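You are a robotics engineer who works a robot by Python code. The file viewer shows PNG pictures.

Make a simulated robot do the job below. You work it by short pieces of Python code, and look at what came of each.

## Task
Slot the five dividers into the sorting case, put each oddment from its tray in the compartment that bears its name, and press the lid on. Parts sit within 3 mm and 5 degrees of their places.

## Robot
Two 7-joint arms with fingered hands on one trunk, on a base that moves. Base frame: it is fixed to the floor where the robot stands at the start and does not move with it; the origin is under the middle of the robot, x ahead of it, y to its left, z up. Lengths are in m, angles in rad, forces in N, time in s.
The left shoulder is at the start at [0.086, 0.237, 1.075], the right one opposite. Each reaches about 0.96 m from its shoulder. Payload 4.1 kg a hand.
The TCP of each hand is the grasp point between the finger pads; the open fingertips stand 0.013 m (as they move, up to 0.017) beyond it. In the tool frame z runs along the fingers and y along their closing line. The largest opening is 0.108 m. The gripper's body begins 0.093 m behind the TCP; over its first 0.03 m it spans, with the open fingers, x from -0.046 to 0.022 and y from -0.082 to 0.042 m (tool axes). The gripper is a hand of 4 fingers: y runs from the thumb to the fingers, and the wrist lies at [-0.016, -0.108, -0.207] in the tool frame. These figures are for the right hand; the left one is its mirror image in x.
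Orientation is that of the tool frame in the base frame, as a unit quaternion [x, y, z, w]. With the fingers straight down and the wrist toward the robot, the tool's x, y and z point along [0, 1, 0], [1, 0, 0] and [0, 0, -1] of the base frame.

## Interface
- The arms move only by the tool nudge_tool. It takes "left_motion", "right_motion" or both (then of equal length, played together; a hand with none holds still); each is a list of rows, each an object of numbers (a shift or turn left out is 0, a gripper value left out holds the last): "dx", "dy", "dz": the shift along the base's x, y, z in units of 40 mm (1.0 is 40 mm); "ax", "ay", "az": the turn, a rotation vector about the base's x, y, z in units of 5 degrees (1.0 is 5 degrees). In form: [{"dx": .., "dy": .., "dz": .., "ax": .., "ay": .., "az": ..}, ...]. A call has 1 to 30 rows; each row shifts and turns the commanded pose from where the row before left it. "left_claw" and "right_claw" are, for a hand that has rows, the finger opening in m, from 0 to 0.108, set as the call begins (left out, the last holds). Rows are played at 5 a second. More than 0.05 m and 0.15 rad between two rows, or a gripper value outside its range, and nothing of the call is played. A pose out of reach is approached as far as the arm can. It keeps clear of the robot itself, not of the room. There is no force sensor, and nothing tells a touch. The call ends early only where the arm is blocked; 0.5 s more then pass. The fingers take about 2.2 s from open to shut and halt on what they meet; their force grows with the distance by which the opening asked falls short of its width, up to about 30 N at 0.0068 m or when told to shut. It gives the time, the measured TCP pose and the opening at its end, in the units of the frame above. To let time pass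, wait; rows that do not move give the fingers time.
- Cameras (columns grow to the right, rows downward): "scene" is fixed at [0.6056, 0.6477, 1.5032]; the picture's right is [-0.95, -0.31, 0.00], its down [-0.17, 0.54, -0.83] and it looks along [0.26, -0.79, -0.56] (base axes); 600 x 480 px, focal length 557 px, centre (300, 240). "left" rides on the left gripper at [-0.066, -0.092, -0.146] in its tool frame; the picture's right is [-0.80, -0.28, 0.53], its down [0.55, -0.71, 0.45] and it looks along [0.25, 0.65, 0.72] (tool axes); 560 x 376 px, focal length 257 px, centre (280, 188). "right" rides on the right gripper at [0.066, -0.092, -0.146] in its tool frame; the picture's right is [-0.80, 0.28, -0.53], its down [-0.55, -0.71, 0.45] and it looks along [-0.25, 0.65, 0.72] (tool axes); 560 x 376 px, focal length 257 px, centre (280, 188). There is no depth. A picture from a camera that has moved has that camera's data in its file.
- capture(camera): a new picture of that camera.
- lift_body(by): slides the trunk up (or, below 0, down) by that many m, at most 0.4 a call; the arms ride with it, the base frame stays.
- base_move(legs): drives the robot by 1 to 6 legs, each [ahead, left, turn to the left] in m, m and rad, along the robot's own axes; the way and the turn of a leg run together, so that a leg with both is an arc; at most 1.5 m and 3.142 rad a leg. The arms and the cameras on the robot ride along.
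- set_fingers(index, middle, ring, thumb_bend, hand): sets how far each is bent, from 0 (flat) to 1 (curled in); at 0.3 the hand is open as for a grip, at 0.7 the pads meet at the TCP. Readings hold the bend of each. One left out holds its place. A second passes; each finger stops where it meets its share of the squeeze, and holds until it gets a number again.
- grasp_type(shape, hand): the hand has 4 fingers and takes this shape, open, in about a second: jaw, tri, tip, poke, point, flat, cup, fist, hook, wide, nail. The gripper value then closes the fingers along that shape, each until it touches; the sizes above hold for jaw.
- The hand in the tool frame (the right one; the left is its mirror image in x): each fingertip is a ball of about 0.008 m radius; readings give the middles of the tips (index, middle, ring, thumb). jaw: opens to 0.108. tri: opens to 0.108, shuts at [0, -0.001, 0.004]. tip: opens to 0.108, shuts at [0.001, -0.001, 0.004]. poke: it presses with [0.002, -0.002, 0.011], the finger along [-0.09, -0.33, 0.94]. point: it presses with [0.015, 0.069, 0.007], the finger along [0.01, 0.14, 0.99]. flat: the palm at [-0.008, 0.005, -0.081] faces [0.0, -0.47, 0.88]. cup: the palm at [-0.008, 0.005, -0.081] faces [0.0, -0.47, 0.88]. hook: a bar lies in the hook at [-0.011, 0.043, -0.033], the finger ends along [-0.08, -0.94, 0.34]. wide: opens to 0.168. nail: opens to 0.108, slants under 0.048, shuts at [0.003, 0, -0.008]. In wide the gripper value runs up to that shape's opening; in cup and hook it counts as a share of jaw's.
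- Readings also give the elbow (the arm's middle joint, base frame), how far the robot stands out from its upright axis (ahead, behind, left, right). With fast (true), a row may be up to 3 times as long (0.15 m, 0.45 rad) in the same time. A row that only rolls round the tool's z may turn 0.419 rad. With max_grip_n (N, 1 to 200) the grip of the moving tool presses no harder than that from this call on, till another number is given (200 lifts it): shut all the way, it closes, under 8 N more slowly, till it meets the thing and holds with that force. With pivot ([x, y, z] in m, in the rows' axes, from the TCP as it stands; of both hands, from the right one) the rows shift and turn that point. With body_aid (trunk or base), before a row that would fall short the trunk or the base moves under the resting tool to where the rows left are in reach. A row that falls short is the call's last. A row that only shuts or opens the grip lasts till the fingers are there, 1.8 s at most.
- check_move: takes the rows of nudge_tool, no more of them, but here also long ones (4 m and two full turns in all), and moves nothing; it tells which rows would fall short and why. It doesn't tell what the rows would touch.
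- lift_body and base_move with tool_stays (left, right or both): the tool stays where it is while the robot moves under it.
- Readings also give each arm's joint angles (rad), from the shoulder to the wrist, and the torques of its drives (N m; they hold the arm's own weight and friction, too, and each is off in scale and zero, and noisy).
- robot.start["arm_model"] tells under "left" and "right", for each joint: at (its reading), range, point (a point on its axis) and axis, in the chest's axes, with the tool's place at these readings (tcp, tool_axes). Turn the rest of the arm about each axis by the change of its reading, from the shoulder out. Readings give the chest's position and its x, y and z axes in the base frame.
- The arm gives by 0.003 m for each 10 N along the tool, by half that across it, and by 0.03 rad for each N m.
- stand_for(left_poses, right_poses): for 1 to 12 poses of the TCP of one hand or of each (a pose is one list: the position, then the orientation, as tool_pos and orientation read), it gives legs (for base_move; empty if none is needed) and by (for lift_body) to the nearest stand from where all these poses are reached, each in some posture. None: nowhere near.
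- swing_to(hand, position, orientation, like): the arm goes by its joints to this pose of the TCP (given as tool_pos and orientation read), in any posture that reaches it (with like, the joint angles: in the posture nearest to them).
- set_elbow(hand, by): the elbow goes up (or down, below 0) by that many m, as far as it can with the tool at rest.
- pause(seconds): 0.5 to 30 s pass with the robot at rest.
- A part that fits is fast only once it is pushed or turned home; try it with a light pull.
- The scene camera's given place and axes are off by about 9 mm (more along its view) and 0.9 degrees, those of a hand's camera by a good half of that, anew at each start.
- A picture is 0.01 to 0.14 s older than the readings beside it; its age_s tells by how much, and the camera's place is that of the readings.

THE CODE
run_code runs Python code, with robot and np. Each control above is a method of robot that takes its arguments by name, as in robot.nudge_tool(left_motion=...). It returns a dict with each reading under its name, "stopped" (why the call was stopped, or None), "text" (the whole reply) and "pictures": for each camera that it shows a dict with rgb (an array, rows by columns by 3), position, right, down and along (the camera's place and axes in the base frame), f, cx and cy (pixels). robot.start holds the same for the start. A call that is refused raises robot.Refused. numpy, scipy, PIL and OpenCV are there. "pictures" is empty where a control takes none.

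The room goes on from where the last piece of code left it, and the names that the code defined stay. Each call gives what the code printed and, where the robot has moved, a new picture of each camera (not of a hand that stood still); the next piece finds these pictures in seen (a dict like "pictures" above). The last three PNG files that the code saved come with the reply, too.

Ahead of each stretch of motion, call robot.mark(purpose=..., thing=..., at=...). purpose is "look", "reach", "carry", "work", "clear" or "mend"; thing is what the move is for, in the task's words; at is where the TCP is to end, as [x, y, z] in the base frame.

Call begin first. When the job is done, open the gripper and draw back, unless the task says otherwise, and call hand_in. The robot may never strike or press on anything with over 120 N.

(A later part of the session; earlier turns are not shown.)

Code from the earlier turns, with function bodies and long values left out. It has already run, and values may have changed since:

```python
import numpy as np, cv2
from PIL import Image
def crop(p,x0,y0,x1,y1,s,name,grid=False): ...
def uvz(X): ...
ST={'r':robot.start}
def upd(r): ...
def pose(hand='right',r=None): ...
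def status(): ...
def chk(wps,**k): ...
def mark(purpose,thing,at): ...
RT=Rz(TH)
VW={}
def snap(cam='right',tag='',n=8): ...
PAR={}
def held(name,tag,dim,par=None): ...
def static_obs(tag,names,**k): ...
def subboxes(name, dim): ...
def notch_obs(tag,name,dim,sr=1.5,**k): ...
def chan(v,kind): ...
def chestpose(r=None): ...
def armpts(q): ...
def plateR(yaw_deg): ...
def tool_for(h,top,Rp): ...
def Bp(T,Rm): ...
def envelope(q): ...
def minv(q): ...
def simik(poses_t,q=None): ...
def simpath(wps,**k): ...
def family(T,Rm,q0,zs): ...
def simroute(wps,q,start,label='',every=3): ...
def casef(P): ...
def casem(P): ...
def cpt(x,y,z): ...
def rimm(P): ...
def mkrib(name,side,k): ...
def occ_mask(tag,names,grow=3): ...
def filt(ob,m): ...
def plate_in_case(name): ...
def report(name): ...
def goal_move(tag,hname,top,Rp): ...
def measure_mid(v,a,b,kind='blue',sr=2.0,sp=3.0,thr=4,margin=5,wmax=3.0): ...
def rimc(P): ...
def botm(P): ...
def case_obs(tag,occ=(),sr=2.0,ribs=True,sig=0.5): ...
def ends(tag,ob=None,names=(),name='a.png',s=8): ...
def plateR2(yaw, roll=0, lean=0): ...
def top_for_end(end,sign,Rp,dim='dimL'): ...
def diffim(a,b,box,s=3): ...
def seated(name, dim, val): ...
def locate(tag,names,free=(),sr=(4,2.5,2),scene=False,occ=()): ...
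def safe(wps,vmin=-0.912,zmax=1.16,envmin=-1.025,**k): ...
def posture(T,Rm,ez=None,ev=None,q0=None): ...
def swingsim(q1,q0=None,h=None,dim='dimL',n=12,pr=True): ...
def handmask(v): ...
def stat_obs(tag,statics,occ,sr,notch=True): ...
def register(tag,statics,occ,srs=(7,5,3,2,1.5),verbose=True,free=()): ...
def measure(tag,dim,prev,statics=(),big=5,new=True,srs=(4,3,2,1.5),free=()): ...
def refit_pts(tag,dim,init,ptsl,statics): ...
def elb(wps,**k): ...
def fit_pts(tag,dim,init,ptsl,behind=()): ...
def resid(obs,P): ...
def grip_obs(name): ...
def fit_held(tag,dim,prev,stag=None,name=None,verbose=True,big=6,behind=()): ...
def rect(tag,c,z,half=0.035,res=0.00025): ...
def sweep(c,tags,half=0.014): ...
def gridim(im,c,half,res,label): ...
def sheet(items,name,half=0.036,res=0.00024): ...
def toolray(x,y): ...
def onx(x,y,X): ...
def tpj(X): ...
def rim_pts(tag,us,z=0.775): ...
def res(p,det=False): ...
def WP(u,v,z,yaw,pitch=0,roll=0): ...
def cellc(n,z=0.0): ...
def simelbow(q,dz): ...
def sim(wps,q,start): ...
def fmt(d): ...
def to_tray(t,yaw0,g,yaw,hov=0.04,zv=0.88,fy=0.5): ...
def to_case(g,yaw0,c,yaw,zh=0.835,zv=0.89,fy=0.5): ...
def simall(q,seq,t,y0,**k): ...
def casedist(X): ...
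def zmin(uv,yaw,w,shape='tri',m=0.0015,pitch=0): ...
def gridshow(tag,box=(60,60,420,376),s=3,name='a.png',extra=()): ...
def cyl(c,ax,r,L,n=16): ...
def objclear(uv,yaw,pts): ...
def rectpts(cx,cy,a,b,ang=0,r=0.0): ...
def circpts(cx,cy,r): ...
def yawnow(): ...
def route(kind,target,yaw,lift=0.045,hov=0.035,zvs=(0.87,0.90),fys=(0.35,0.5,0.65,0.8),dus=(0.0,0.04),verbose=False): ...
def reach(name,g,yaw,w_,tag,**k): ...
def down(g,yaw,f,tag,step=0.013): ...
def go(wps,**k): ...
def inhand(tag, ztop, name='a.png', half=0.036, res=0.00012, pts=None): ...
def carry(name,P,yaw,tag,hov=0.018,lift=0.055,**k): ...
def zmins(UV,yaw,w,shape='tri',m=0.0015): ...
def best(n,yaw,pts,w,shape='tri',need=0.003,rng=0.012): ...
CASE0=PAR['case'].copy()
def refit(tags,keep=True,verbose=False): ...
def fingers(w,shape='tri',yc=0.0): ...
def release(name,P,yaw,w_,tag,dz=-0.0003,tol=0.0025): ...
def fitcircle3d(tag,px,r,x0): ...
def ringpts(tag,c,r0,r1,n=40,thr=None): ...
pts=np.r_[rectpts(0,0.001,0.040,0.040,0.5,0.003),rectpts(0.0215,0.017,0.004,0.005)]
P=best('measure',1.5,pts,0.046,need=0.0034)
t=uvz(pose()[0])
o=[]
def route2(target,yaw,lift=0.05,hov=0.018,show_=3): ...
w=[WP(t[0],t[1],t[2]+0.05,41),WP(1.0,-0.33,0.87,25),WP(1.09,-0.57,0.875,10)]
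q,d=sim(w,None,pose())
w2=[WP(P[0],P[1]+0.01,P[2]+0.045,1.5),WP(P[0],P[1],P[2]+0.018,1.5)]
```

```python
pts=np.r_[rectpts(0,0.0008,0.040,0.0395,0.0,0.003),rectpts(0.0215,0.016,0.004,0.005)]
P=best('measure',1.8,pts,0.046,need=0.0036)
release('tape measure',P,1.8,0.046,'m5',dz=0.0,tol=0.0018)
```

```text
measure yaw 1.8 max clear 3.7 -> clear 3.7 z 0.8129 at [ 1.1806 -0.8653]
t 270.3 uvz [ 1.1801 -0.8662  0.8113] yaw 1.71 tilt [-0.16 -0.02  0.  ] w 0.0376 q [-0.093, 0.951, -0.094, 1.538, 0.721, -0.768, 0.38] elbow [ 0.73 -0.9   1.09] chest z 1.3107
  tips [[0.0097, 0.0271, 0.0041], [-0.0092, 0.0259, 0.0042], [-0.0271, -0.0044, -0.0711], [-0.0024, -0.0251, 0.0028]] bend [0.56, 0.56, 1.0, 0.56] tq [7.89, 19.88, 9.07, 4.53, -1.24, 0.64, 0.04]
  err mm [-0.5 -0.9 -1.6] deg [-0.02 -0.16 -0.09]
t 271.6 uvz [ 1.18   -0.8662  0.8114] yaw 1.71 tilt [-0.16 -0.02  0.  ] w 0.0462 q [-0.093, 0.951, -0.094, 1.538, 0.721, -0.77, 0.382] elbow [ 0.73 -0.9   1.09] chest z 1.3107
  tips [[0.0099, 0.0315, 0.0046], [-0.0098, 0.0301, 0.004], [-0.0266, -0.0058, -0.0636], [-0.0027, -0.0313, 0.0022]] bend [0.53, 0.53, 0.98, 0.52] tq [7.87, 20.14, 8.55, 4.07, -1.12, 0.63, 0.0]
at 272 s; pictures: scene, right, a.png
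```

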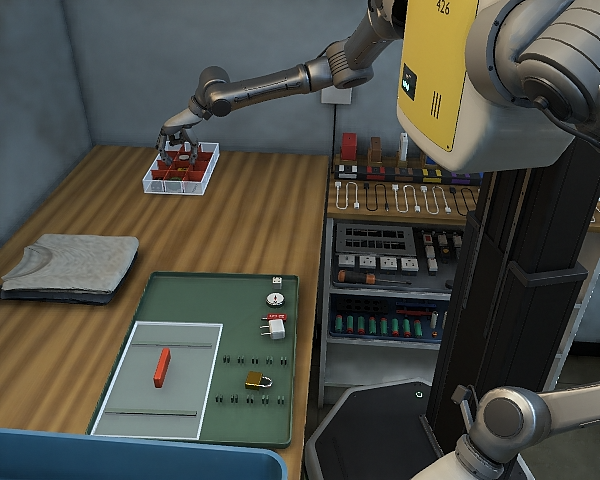

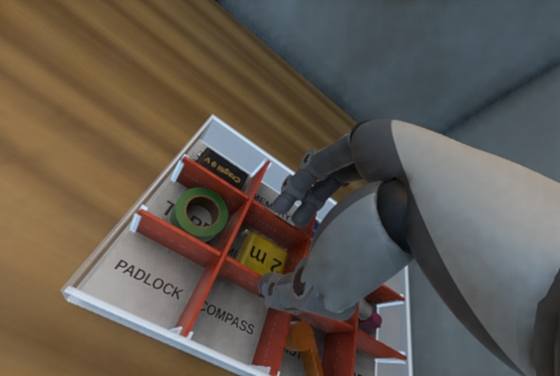

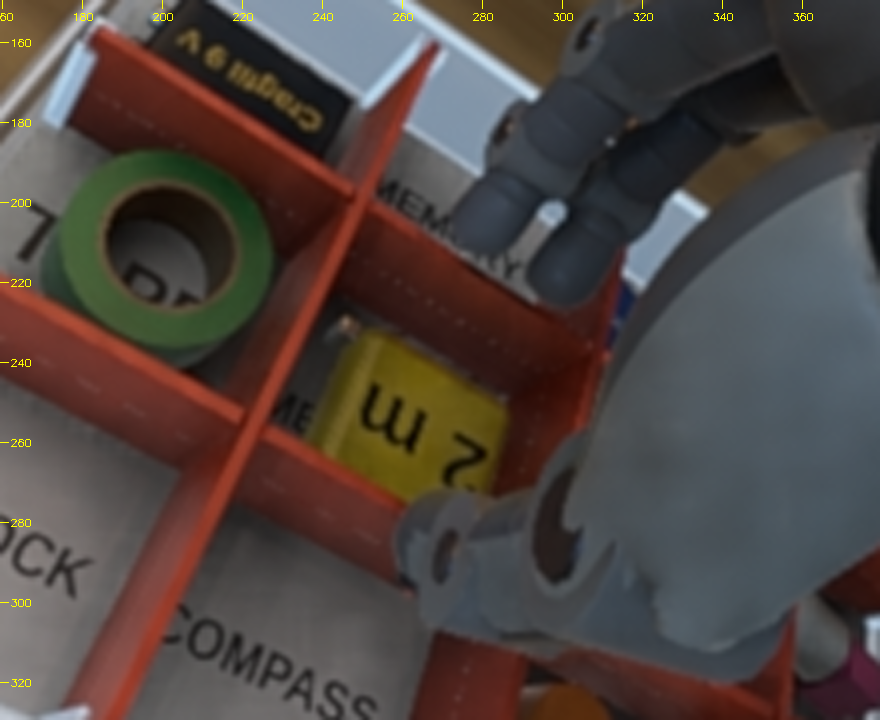

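```python
g=np.array([0.8657,-0.1547,0.7792])
if reach('padlock',g,86,0.036,'p1',hov=0.03):
    sheet([('pad',(0.86,-0.15),0.776,['p1','m1','m2','B']),('plug',(0.85,-0.283),0.785,['p1','w1','B','S2e2'])],'b.png',half=0.036)
    print(sweep((0.866,-0.154),['p1','m1','m2','B','F','S1b','h1'],0.018))
```

```text
(0.87, 0.35, 0.04) n=24 E=[0.82, -0.6, 0.97] vmin=-0.909 zo=1.1 zmin=0.97 env=-0.984 mg=0.3 j=4 err=0.0
  sim elbow vmin -0.909 zmax 1.10 zmin 0.97 env -0.984 end [ 0.82 -0.6   0.97] [ 0.41  0.23 -1.15  1.87  0.38 -1.14  0.15] OK
24 every row is in reach
t 277.5 uvz [ 0.8649 -0.1535  0.8094] yaw 86.02 tilt [0.32 0.26 0.  ] w 0.034 q [0.4, 0.23, -1.147, 1.885, 0.372, -1.155, 0.154] elbow [ 0.82 -0.59  0.97] chest z 1.3095
  tips [[0.0091, 0.026, 0.005], [-0.0089, 0.0264, 0.0034], [-0.0264, -0.0079, -0.0601], [-0.0026, -0.027, 0.0033]] bend [0.56, 0.57, 0.95, 0.58] tq [11.94, -2.14, 4.55, 7.85, -1.07, 0.67, 0.04]
  err mm [-0.8  1.2  0.2] deg [-0.3   0.28  0.02]
(np.float64(0.775), np.float32(0.63))
at 278 s; pictures: scene, right, b.png
```

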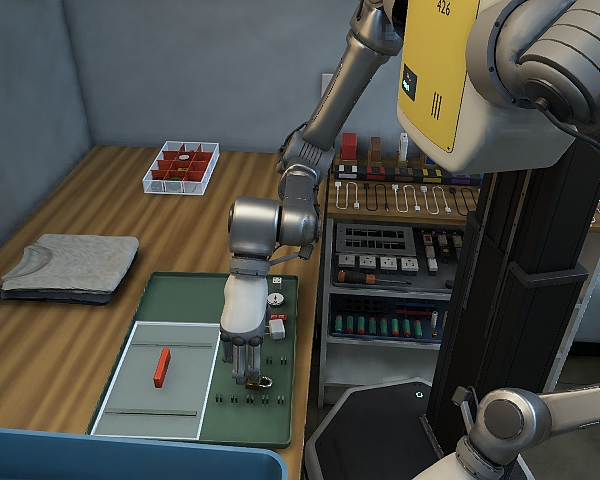

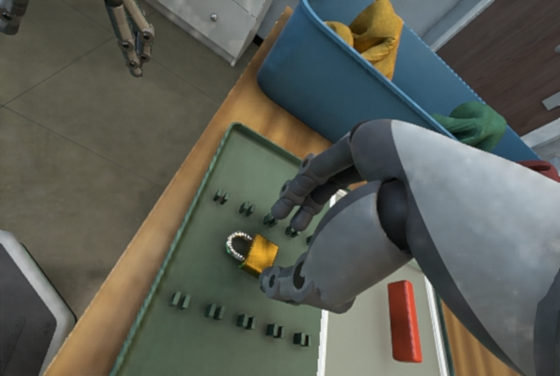

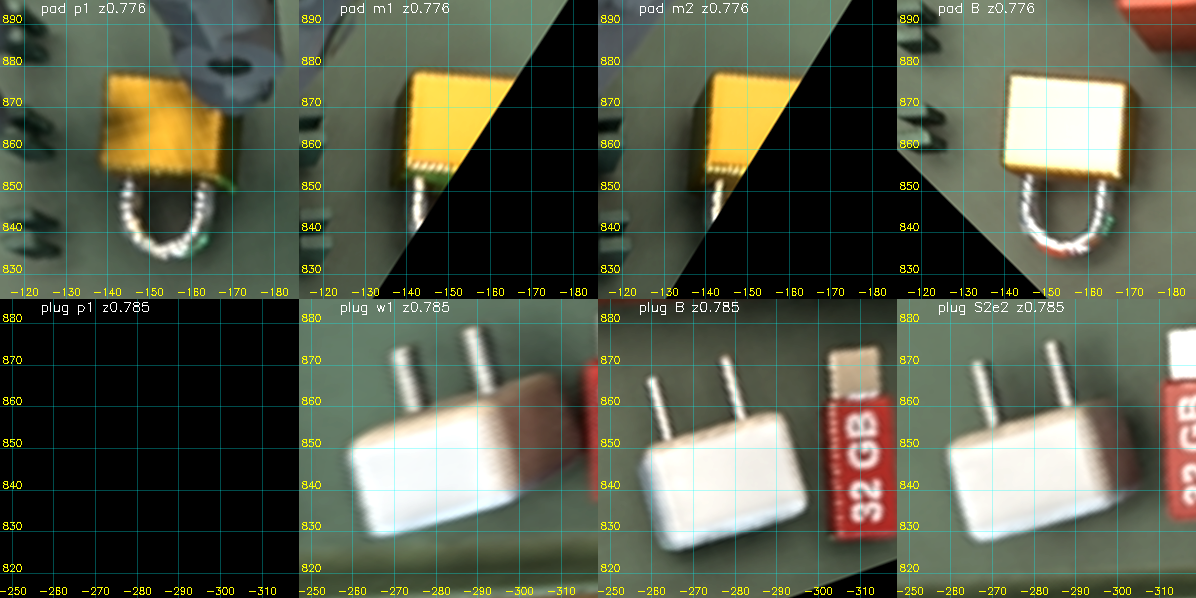

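```python
down(np.array([0.8660,-0.1545,0.7790]),86,8,'p2',step=0.011)
mark('carry','padlock',RT@cellc('padlock',0.814))
T,Rm=pose(); go([(T+[0,0,0.018],Rm)],step=0.007); snap('right','p3')
Image.fromarray(np.hstack([inhand('p2',0.002,None),inhand('p3',0.002,None)])).save('a.png')
```

```text
t 278.8 uvz [ 0.8659 -0.155   0.7785] yaw 86.02 tilt [0.32 0.26 0.  ] w 0.0341 q [0.379, 0.227, -1.161, 1.806, 0.36, -1.077, 0.127] elbow [ 0.81 -0.6   0.96] chest z 1.3095
  tips [[0.0088, 0.0251, 0.0054], [-0.0089, 0.0264, 0.0034], [-0.0264, -0.0079, -0.0601], [-0.0026, -0.027, 0.0033]] bend [0.57, 0.57, 0.95, 0.58] tq [11.29, -2.59, 4.05, 7.96, -1.1, 0.73, -0.09]
  err mm [-0.1 -0.5  0.2] deg [-0.3   0.28  0.02]
t 280.1 uvz [ 0.8658 -0.155   0.7787] yaw 86.02 tilt [0.32 0.26 0.  ] w 0.0249 q [0.379, 0.227, -1.161, 1.808, 0.36, -1.077, 0.127] elbow [ 0.81 -0.6   0.96] chest z 1.3095
  tips [[0.0093, 0.0201, 0.005], [-0.0087, 0.0214, 0.0038], [-0.0271, -0.0071, -0.0647], [-0.0007, -0.0216, 0.0033]] bend [0.6, 0.6, 0.98, 0.61] tq [11.98, -2.05, 4.11, 7.57, -1.02, 0.7, 0.04]
t 281.6 uvz [ 0.866  -0.1552  0.7975] yaw 86.02 tilt [0.32 0.26 0.  ] w 0.0249 q [0.391, 0.232, -1.152, 1.855, 0.368, -1.124, 0.141] elbow [ 0.82 -0.6   0.97] chest z 1.3095
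  tips [[0.0087, 0.0203, 0.0042], [-0.0087, 0.0214, 0.0038], [-0.0274, -0.0046, -0.0717], [-0.0007, -0.0216, 0.0033]] bend [0.61, 0.6, 1.0, 0.61] tq [12.53, -2.1, 4.64, 7.57, -1.02, 0.64, 0.0]
  err mm [ 0.2 -0.1  0.8] deg [0. 0. 0.]
at 282 s; pictures: scene, right, a.png
```

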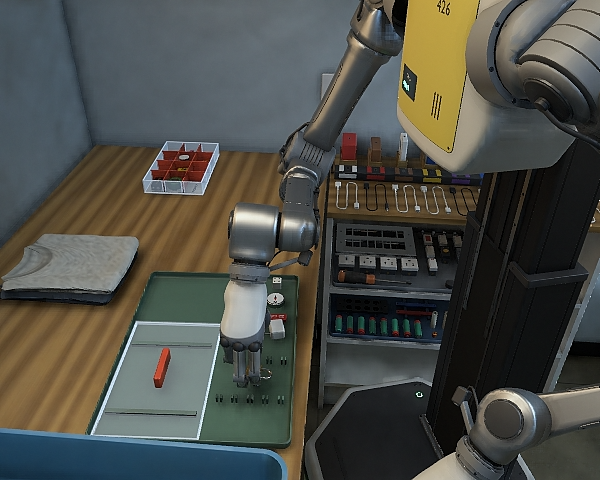

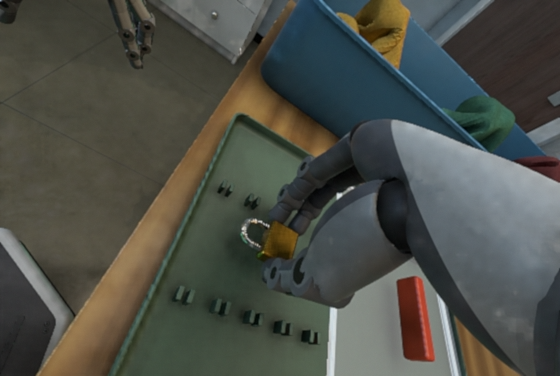

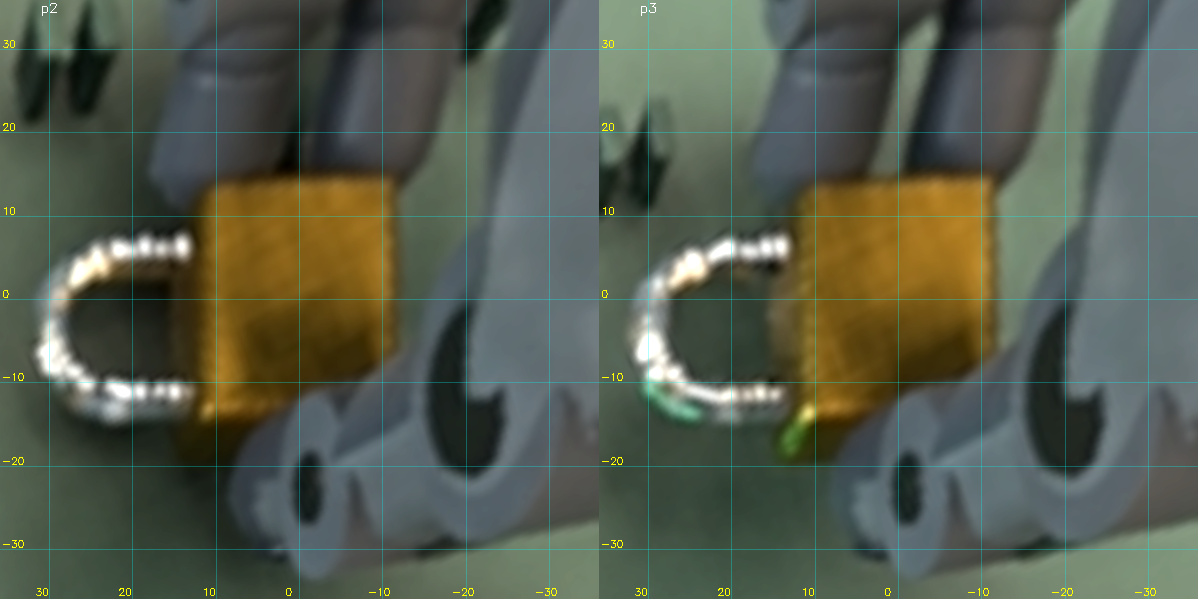

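```python
pts=np.r_[rectpts(0,0,0.023,0.029,0),circpts(0.0205,0,0.011)]
for yw in (2,-15,-30,-45):
    P=best('padlock',yw,pts,0.033,need=0.005); route('case',P,yw,lift=0.035,hov=0.018)
```

```text
padlock yaw 2 max clear 7.6 -> clear 7.6 z 0.8148 at [ 1.1312 -0.8144]
(0.9, 0.8, 0.04) n=22 E=[0.69, -0.89, 1.07] vmin=-0.897 zo=1.08 zmin=0.96 env=-0.971 mg=0.22 j=4 err=0.0
padlock yaw -15 max clear 6.3 -> clear 6.3 z 0.8151 at [ 1.1292 -0.8121]
(0.87, 0.5, 0.04) n=22 E=[0.69, -0.87, 1.04] vmin=-0.876 zo=1.05 zmin=0.97 env=-0.949 mg=0.27 j=4 err=0.0
padlock yaw -30 max clear 3.7 -> clear 3.6 z 0.8148 at [ 1.1278 -0.8121]
(0.87, 0.5, 0.04) n=22 E=[0.69, -0.83, 1.01] vmin=-0.841 zo=0 zmin=0.97 env=-0.916 mg=0.27 j=4 err=0.0
padlock yaw -45 max clear 1.9 -> clear 1.6 z 0.8143 at [ 1.1257 -0.8135]
(0.87, 0.5, 0.04) n=23 E=[0.71, -0.8, 0.99] vmin=-0.806 zo=0 zmin=0.96 env=-0.881 mg=0.27 j=4 err=0.0
at 282 s; pictures: none, as the robot has not moved
```

```python
P=best('padlock',0,pts,0.033,need=0.005)
if carry('padlock',P,0,'p4',hov=0.018,lift=0.035):
    refit(['p4']); inhand('p4',0.002,pts=pts); gridshow('p4',name='b.png')
```

```text
padlock yaw 0 max clear 7.3 -> clear 7.3 z 0.8151 at [ 1.1288 -0.8144]
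(0.9, 0.8, 0.04) n=23 E=[0.69, -0.89, 1.06] vmin=-0.894 zo=1.07 zmin=0.96 env=-0.969 mg=0.22 j=4 err=0.0
  sim elbow vmin -0.894 zmax 1.07 zmin 0.96 env -0.969 end [ 0.69 -0.89  1.06] [-0.22  0.86 -0.02  1.8   0.53 -0.93  0.53] OK
23 every row is in reach
t 287.2 uvz [ 1.1276 -0.8139  0.8339] yaw 0.15 tilt [ 0.04 -0.32 -0.  ] w 0.0249 q [-0.227, 0.86, -0.014, 1.824, 0.517, -0.937, 0.541] elbow [ 0.68 -0.89  1.06] chest z 1.3096
  tips [[0.0087, 0.0203, 0.0042], [-0.0087, 0.0214, 0.0038], [-0.0274, -0.0046, -0.0717], [-0.0007, -0.0216, 0.0033]] bend [0.61, 0.6, 1.0, 0.61] tq [5.56, 16.68, 8.38, 5.68, -1.47, 0.69, -0.01]
  err mm [-1.3  0.5  0.8] deg [-0.32  0.04  0.15]
['p4'] case shift mm [-0.6 -1.5 -0. ] deg 0.01
at 287 s; pictures: scene, right, a.png, b.png
```

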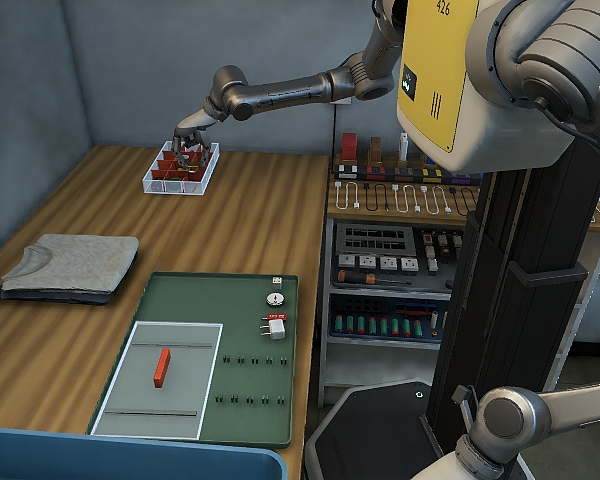

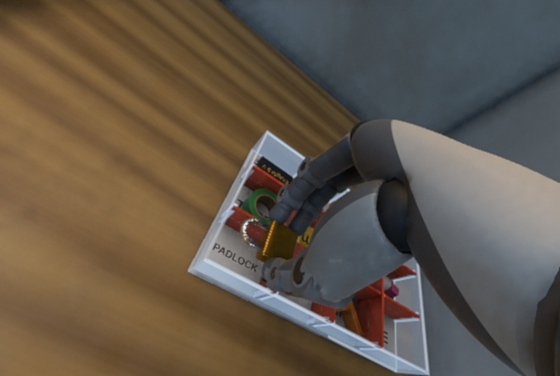

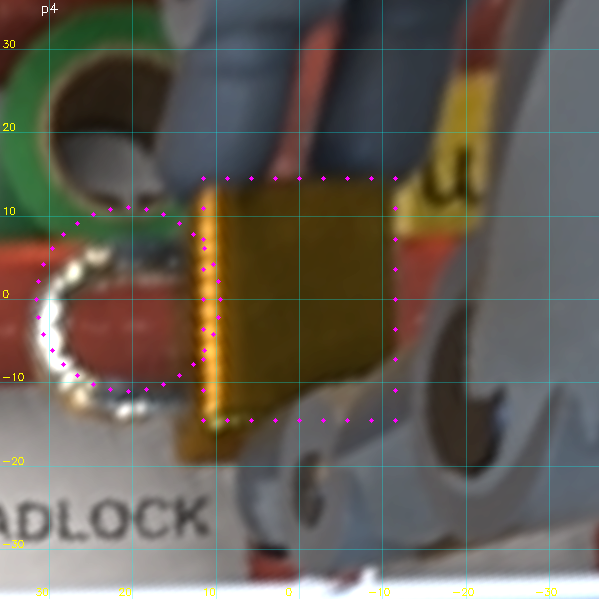

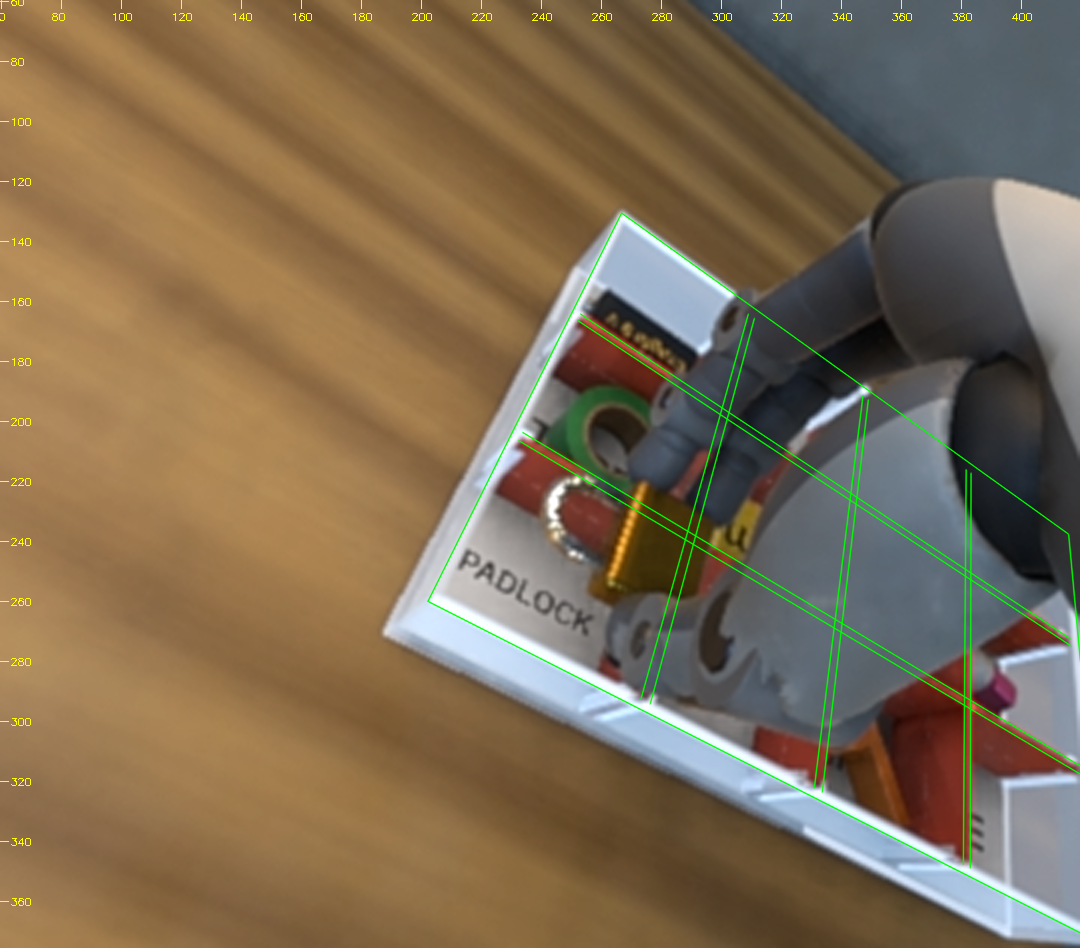

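```python
PAR['case']=CASE0+np.array([-0.0005,-0.0004,0,0])
P=best('padlock',0,pts,0.033,need=0.005)
release('padlock',P,0,0.034,'p5',dz=-0.0005,tol=0.0035)
print(sweep((0.843,-0.278),['B','w1','w2','S2e2','S2a','X','W','b1'],0.026))
sheet([('plug',(0.85,-0.283),0.7845,['w2','w1','B','S2e2']),('plug',(0.85,-0.283),0.7755,['w2','w1','B','S2e2'])],'b.png',half=0.036)
```

```text
padlock yaw 0 max clear 7.2 -> clear 7.2 z 0.8151 at [ 1.129  -0.8151]
t 288.3 uvz [ 1.13   -0.8151  0.8145] yaw 0.31 tilt [-0.03 -0.41  0.  ] w 0.0249 q [-0.215, 0.836, -0.031, 1.775, 0.501, -0.901, 0.524] elbow [ 0.68 -0.88  1.05] chest z 1.3096
  tips [[0.0087, 0.0203, 0.0042], [-0.0087, 0.0214, 0.0038], [-0.0274, -0.0046, -0.0717], [-0.0007, -0.0216, 0.0033]] bend [0.61, 0.6, 1.0, 0.61] tq [5.49, 16.45, 7.77, 6.23, -1.32, 0.61, 0.04]
  err mm [ 1.1 -0.1 -0.1] deg [-0.41 -0.03  0.31]
t 289.6 uvz [ 1.1293 -0.814   0.8152] yaw 0.15 tilt [0.05 0.25 0.  ] w 0.0323 q [-0.216, 0.84, -0.03, 1.775, 0.515, -0.897, 0.522] elbow [ 0.69 -0.88  1.06] chest z 1.3096
  tips [[0.01, 0.0235, 0.0043], [-0.0092, 0.0242, 0.0033], [-0.0271, -0.0071, -0.0611], [-0.0025, -0.0251, 0.0035]] bend [0.57, 0.57, 0.96, 0.58] tq [5.36, 16.81, 8.2, 5.64, -1.33, 0.59, -0.04]
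(np.float64(0.7825), np.float32(0.44))
at 290 s; pictures: scene, right, a.png, b.png
```

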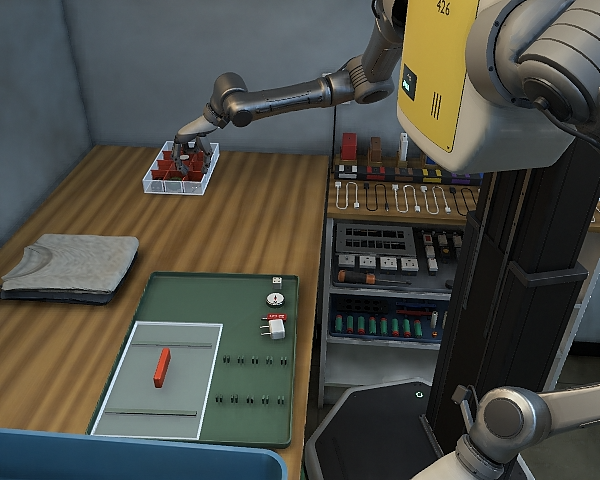

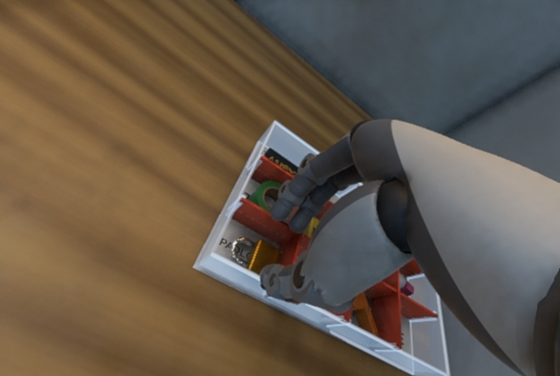

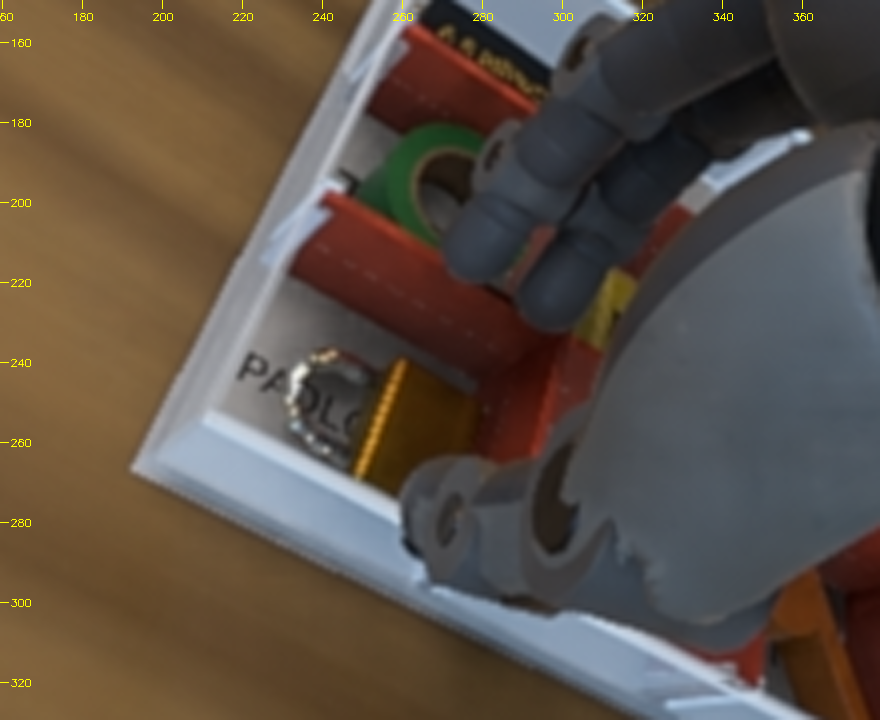

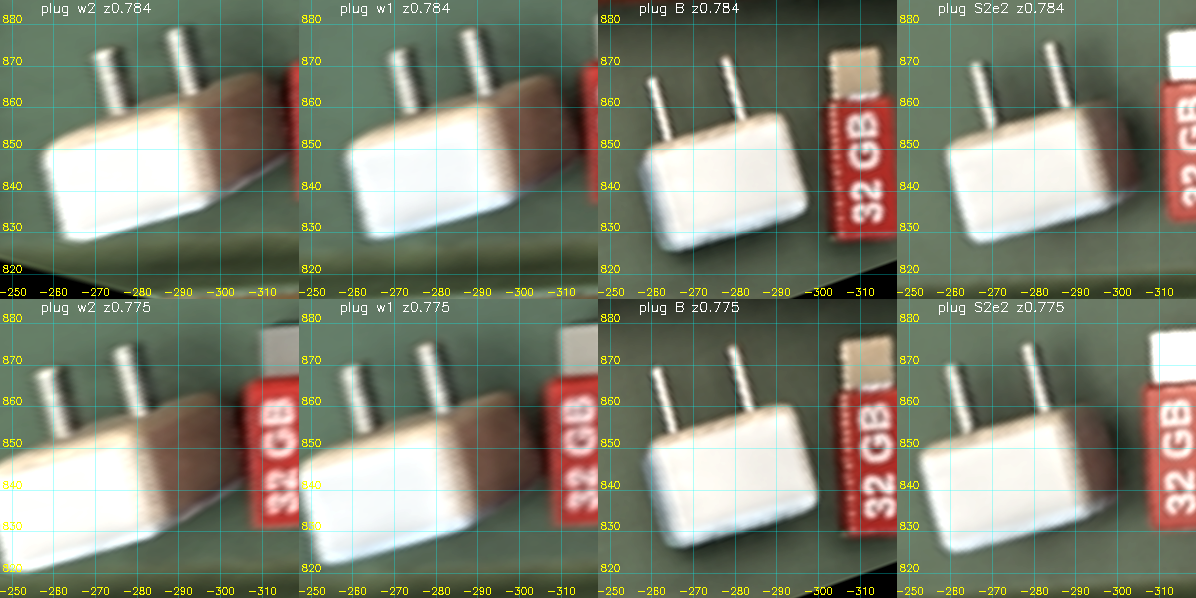

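```python
T,Rm=pose(); go([(T+[0,0,0.04],Rm)],step=0.02,quiet=True)
g=np.array([0.8434,-0.2774,0.7855]); mark('reach','plug adapter',RT@g)
upd(robot.grasp_type(shape='tip',hand='right')); status(); snap('right','u0')
if reach('plug adapter',g,14.7,0.034,'u1',hov=0.028,lift=0.012):
    sheet([('plug',(0.85,-0.283),0.776,['u1','w1','B','S2e2'])],'b.png',half=0.036); crop(VW['u1'],160,150,380,330,4,'a.png',grid=20)
```

```text
t 291.8 uvz [ 1.1291 -0.8142  0.8551] yaw 0.15 tilt [0.05 0.25 0.  ] w 0.1029 q [-0.23, 0.892, 0.01, 1.862, 0.557, -0.97, 0.55] elbow [ 0.69 -0.9   1.07] chest z 1.3096
  tips [[0.0008, 0.0602, 0.0037], [-0.0093, -0.0047, -0.0454], [-0.0269, -0.0076, -0.0606], [-0.0064, -0.0605, 0.0026]] bend [0.3, 0.91, 0.95, 0.33] tq [5.21, 16.89, 8.29, 4.65, -1.34, 0.56, 0.02]
(0.87, 0.5, 0.04) n=19 E=[0.61, -0.61, 0.93] vmin=-0.9 zo=1.08 zmin=0.93 env=-0.975 mg=0.22 j=4 err=0.0
  sim elbow vmin -0.900 zmax 1.08 zmin 0.93 env -0.975 end [ 0.61 -0.61  0.93] [-0.12  0.09 -1.07  1.98 -0.61 -1.51  1.  ] OK
19 every row is in reach
t 296.7 uvz [ 0.8435 -0.2764  0.8121] yaw 14.75 tilt [-0.27 -0.24  0.  ] w 0.0369 q [-0.087, 0.122, -1.11, 1.991, -0.602, -1.534, 1.054] elbow [ 0.63 -0.62  0.93] chest z 1.3093
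  tips [[0.0016, 0.0249, 0.0044], [-0.0089, -0.004, -0.0507], [-0.0274, -0.007, -0.0587], [-0.0017, -0.0245, 0.0026]] bend [0.57, 0.93, 0.95, 0.56] tq [2.98, -4.19, -0.3, 7.9, -1.53, 0.38, 0.02]
  err mm [ 0.1  1.  -1.4] deg [-0.16 -0.33  0.05]
at 297 s; pictures: scene, right, b.png, a.png
```

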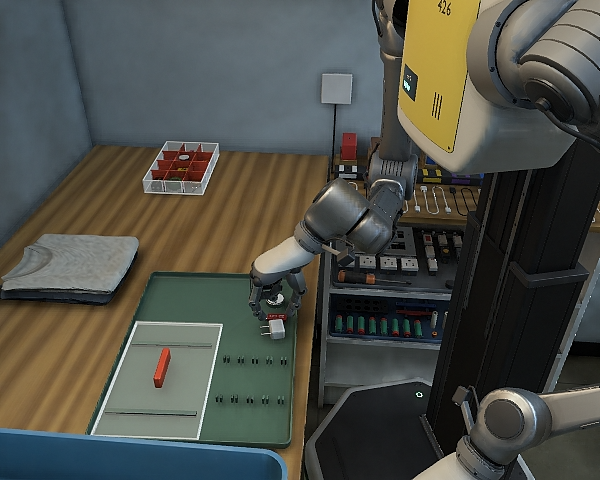

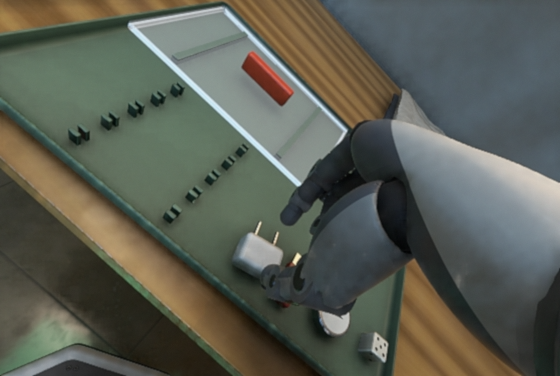

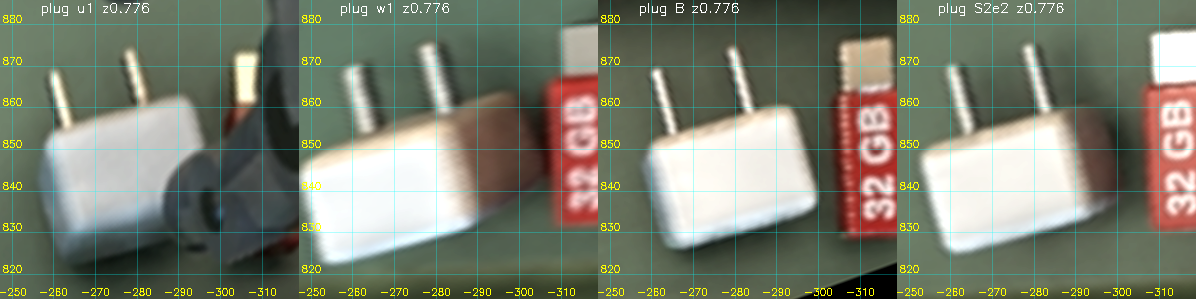

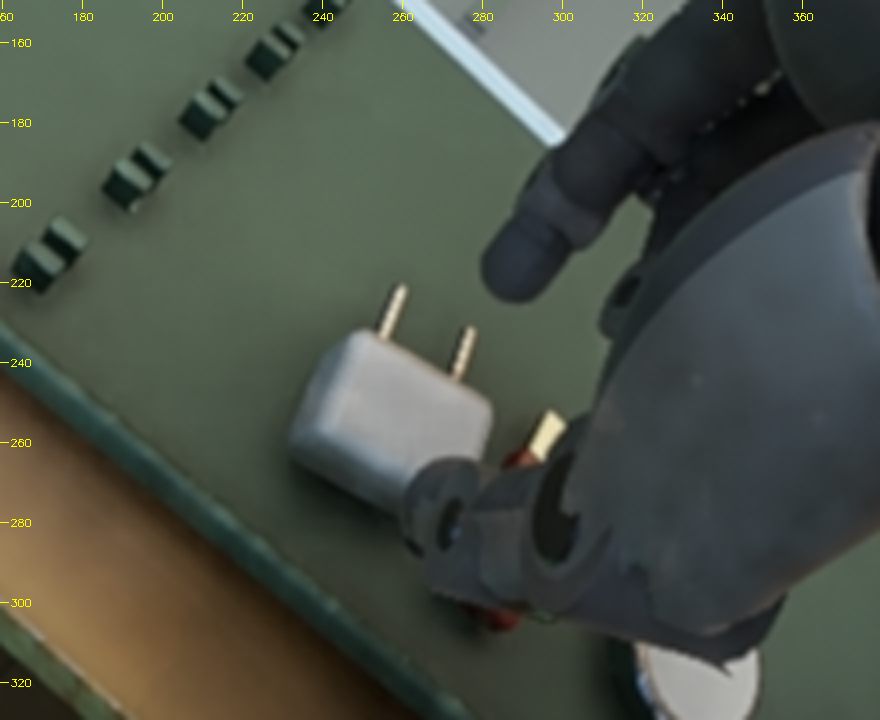

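```python
g=np.array([0.8443,-0.2774,0.7855])
down(g,14.7,7,'u2',step=0.011)
mark('carry','plug adapter',RT@cellc('plug',0.814))
T,Rm=pose(); go([(T+[0,0,0.016],Rm)],step=0.007); snap('right','u3')
Image.fromarray(np.hstack([inhand('u2',0.0,None),inhand('u3',0.0,None)])).save('a.png')
```

```text
t 298.2 uvz [ 0.8441 -0.2766  0.7844] yaw 14.75 tilt [-0.27 -0.24  0.  ] w 0.0369 q [-0.099, 0.136, -1.105, 1.92, -0.606, -1.457, 1.098] elbow [ 0.63 -0.63  0.93] chest z 1.3093
  tips [[0.0016, 0.0249, 0.0044], [-0.0089, -0.004, -0.0507], [-0.0274, -0.007, -0.0587], [-0.0017, -0.0245, 0.0026]] bend [0.57, 0.93, 0.95, 0.56] tq [2.6, -4.29, -0.54, 7.73, -1.58, 0.35, 0.04]
  err mm [-0.2  0.8 -0.4] deg [-0.16 -0.33  0.05]
t 299.7 uvz [ 0.8441 -0.2767  0.7841] yaw 14.75 tilt [-0.27 -0.24  0.  ] w 0.0234 q [-0.099, 0.136, -1.105, 1.92, -0.606, -1.456, 1.098] elbow [ 0.63 -0.63  0.93] chest z 1.3093
  tips [[0.0006, 0.0186, 0.0041], [-0.0095, -0.0045, -0.0552], [-0.027, -0.0068, -0.0639], [-0.0015, -0.0205, 0.0031]] bend [0.62, 0.96, 0.98, 0.61] tq [2.79, -4.37, -0.55, 8.24, -1.62, 0.26, -0.03]
t 301.2 uvz [ 0.8437 -0.2764  0.8009] yaw 14.75 tilt [-0.27 -0.24  0.  ] w 0.0234 q [-0.087, 0.133, -1.112, 1.962, -0.599, -1.504, 1.077] elbow [ 0.63 -0.62  0.93] chest z 1.3093
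  tips [[0.0001, 0.0183, 0.0043], [-0.0085, -0.0033, -0.0628], [-0.028, -0.005, -0.0708], [-0.0015, -0.0205, 0.0031]] bend [0.62, 1.0, 1.0, 0.61] tq [3.48, -4.65, -0.7, 7.57, -1.62, 0.3, -0.01]
  err mm [-0.4  0.3  0.8] deg [0. 0. 0.]
at 301 s; pictures: scene, right, a.png
```

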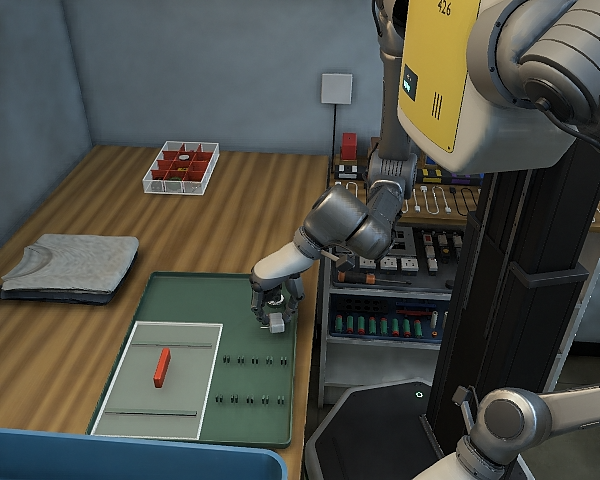

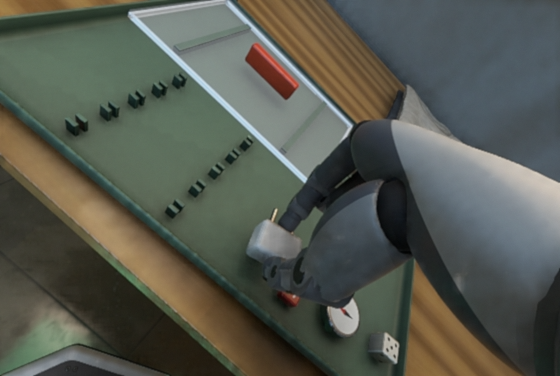

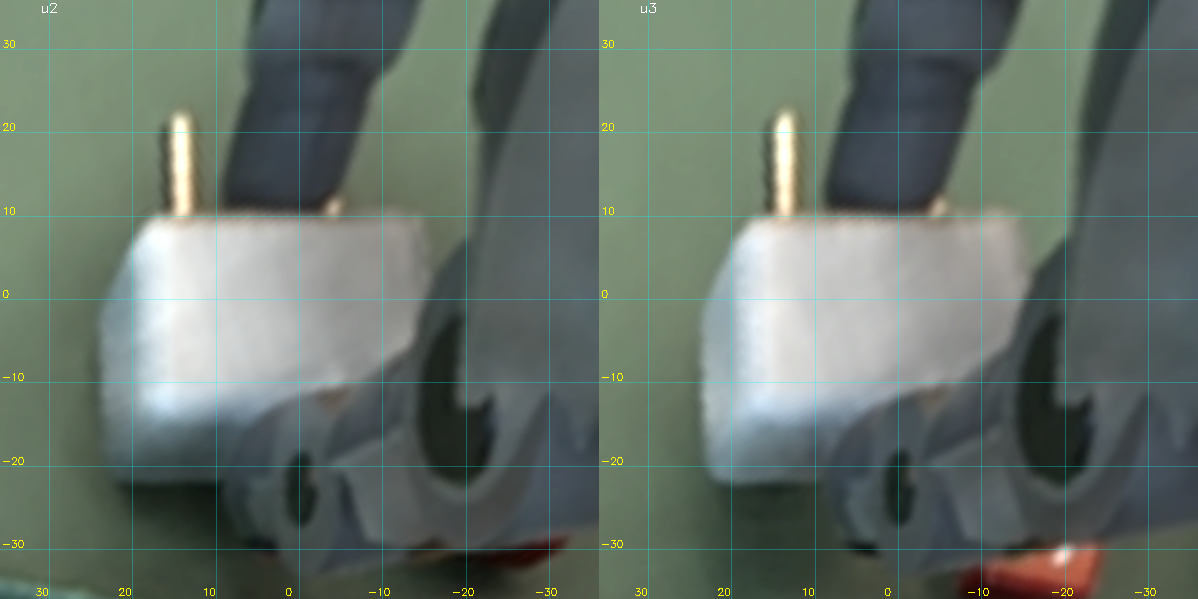

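```python
pts=np.r_[rectpts(0.0015,-0.0013,0.034,0.026,0,0.003),rectpts(0.001,0.020,0.021,0.017)]
for yw in (-88,-70): P=best('plug',yw,pts,0.031,shape='tip',need=0.005)
P=best('plug',-86,pts,0.031,shape='tip',need=0.005)
if carry('plug adapter',P,-86,'u4',hov=0.022,lift=0.04,zvs=(0.875,0.90)):
    refit(['u4']); inhand('u4',0.0,pts=pts); gridshow('u4',name='b.png')
```

```text
plug yaw -88 max clear 7.2 -> clear 7.2 z 0.8137 at [ 1.2336 -0.976 ]
plug yaw -70 max clear 4.6 -> clear 4.4 z 0.8134 at [ 1.2335 -0.9778]
plug yaw -86 max clear 6.5 -> clear 6.5 z 0.8137 at [ 1.2333 -0.976 ]
(0.875, 0.5, 0.0) n=24 E=[0.89, -0.76, 1.07] vmin=-0.769 zo=0 zmin=0.93 env=-0.97 mg=0.27 j=4 err=0.0
  sim elbow vmin -0.769 zmax 1.07 zmin 0.93 env -0.970 end [ 0.89 -0.76  1.07] [ 0.45  0.68  0.14  0.82 -0.08 -1.37  1.48] OK
24 every row is in reach
t 307.2 uvz [ 1.2339 -0.9764  0.8346] yaw -85.78 tilt [-0.04  0.23 -0.  ] w 0.024 q [0.426, 0.686, 0.148, 0.864, -0.079, -1.391, 1.482] elbow [ 0.89 -0.76  1.06] chest z 1.308
  tips [[0.0001, 0.0183, 0.0043], [-0.0085, -0.0033, -0.0628], [-0.028, -0.005, -0.0708], [-0.0015, -0.0205, 0.0031]] bend [0.62, 1.0, 1.0, 0.61] tq [16.02, 18.86, 3.31, 5.89, -1.75, 0.0, -0.01]
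  err mm [ 0.5 -0.4 -1.1] deg [-0.02 -0.23  0.22]
['u4'] case shift mm [-0.7 -0.5 -0.1] deg -0.22
at 307 s; pictures: scene, right, a.png, b.png
```

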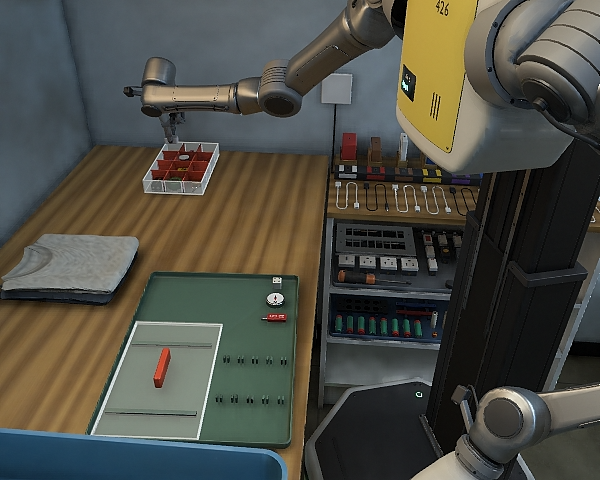

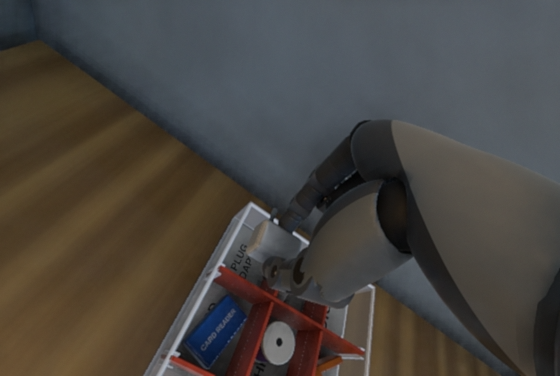

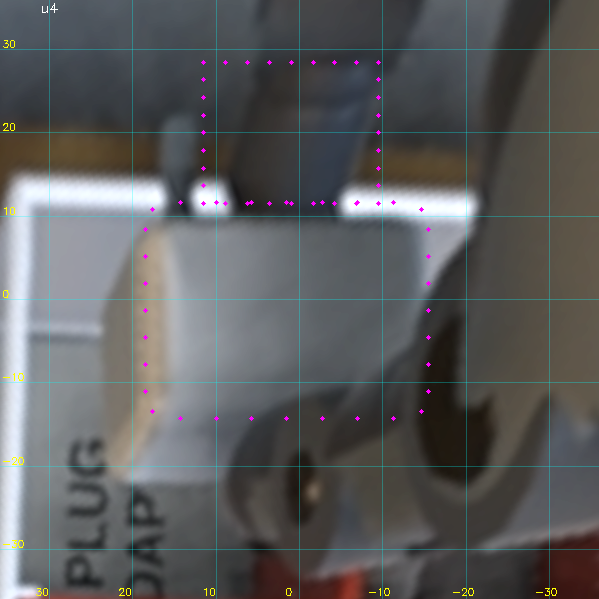

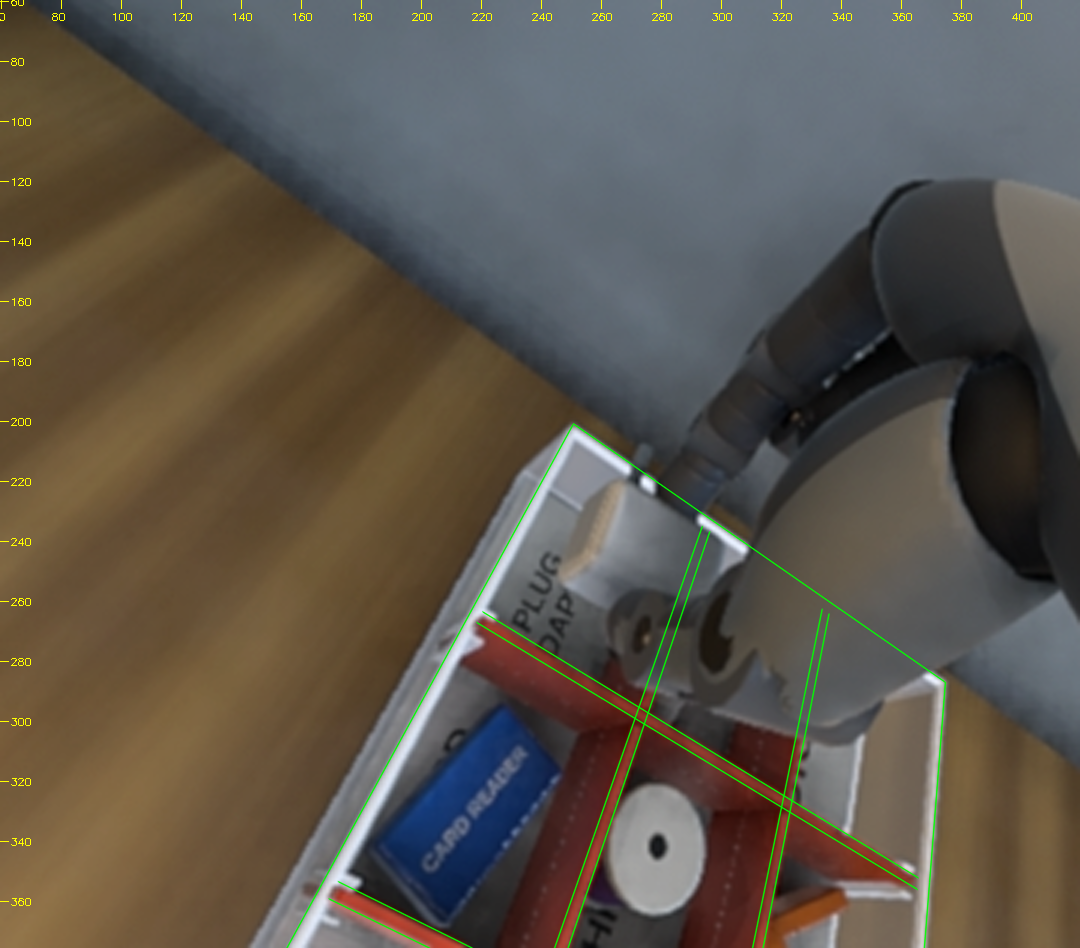

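```python
P=best('plug',-88,pts,0.031,shape='tip',need=0.005)
release('plug adapter',P,-88,0.031,'u5',dz=0.0,tol=0.003)
sheet([('dice',(0.859,-0.413),0.784,['u1','u3','w1','S2e2']),('compass',(0.857,-0.364),0.7762,['u1','u3','c1','w1'])],'b.png',half=0.036)
```

```text
plug yaw -88 max clear 7.1 -> clear 7.1 z 0.8137 at [ 1.233  -0.9763]
t 308.7 uvz [ 1.2325 -0.9774  0.8143] yaw -88.21 tilt [ 0.27 -0.31 -0.  ] w 0.0233 q [0.459, 0.674, 0.129, 0.757, -0.089, -1.347, 1.536] elbow [ 0.9  -0.76  1.06] chest z 1.308
  tips [[-0.0007, 0.0171, 0.0042], [-0.0085, -0.0033, -0.0628], [-0.028, -0.005, -0.0708], [-0.0015, -0.0205, 0.0031]] bend [0.63, 1.0, 1.0, 0.62] tq [16.53, 18.99, 2.09, 6.48, -1.69, -0.16, 0.0]
  err mm [-0.6 -1.1  0.6] deg [ 0.26  0.32 -0.21]
t 310.2 uvz [ 1.2325 -0.9774  0.8147] yaw -88.21 tilt [ 0.26 -0.2  -0.  ] w 0.0305 q [0.459, 0.674, 0.129, 0.759, -0.089, -1.347, 1.536] elbow [ 0.9  -0.76  1.06] chest z 1.308
  tips [[0.0, 0.0229, 0.0045], [-0.0092, -0.0038, -0.0552], [-0.0268, -0.008, -0.0606], [-0.0011, -0.024, 0.0025]] bend [0.58, 0.96, 0.96, 0.59] tq [17.0, 18.99, 1.87, 6.35, -1.69, -0.06, 0.03]
at 310 s; pictures: scene, right, a.png, b.png
```

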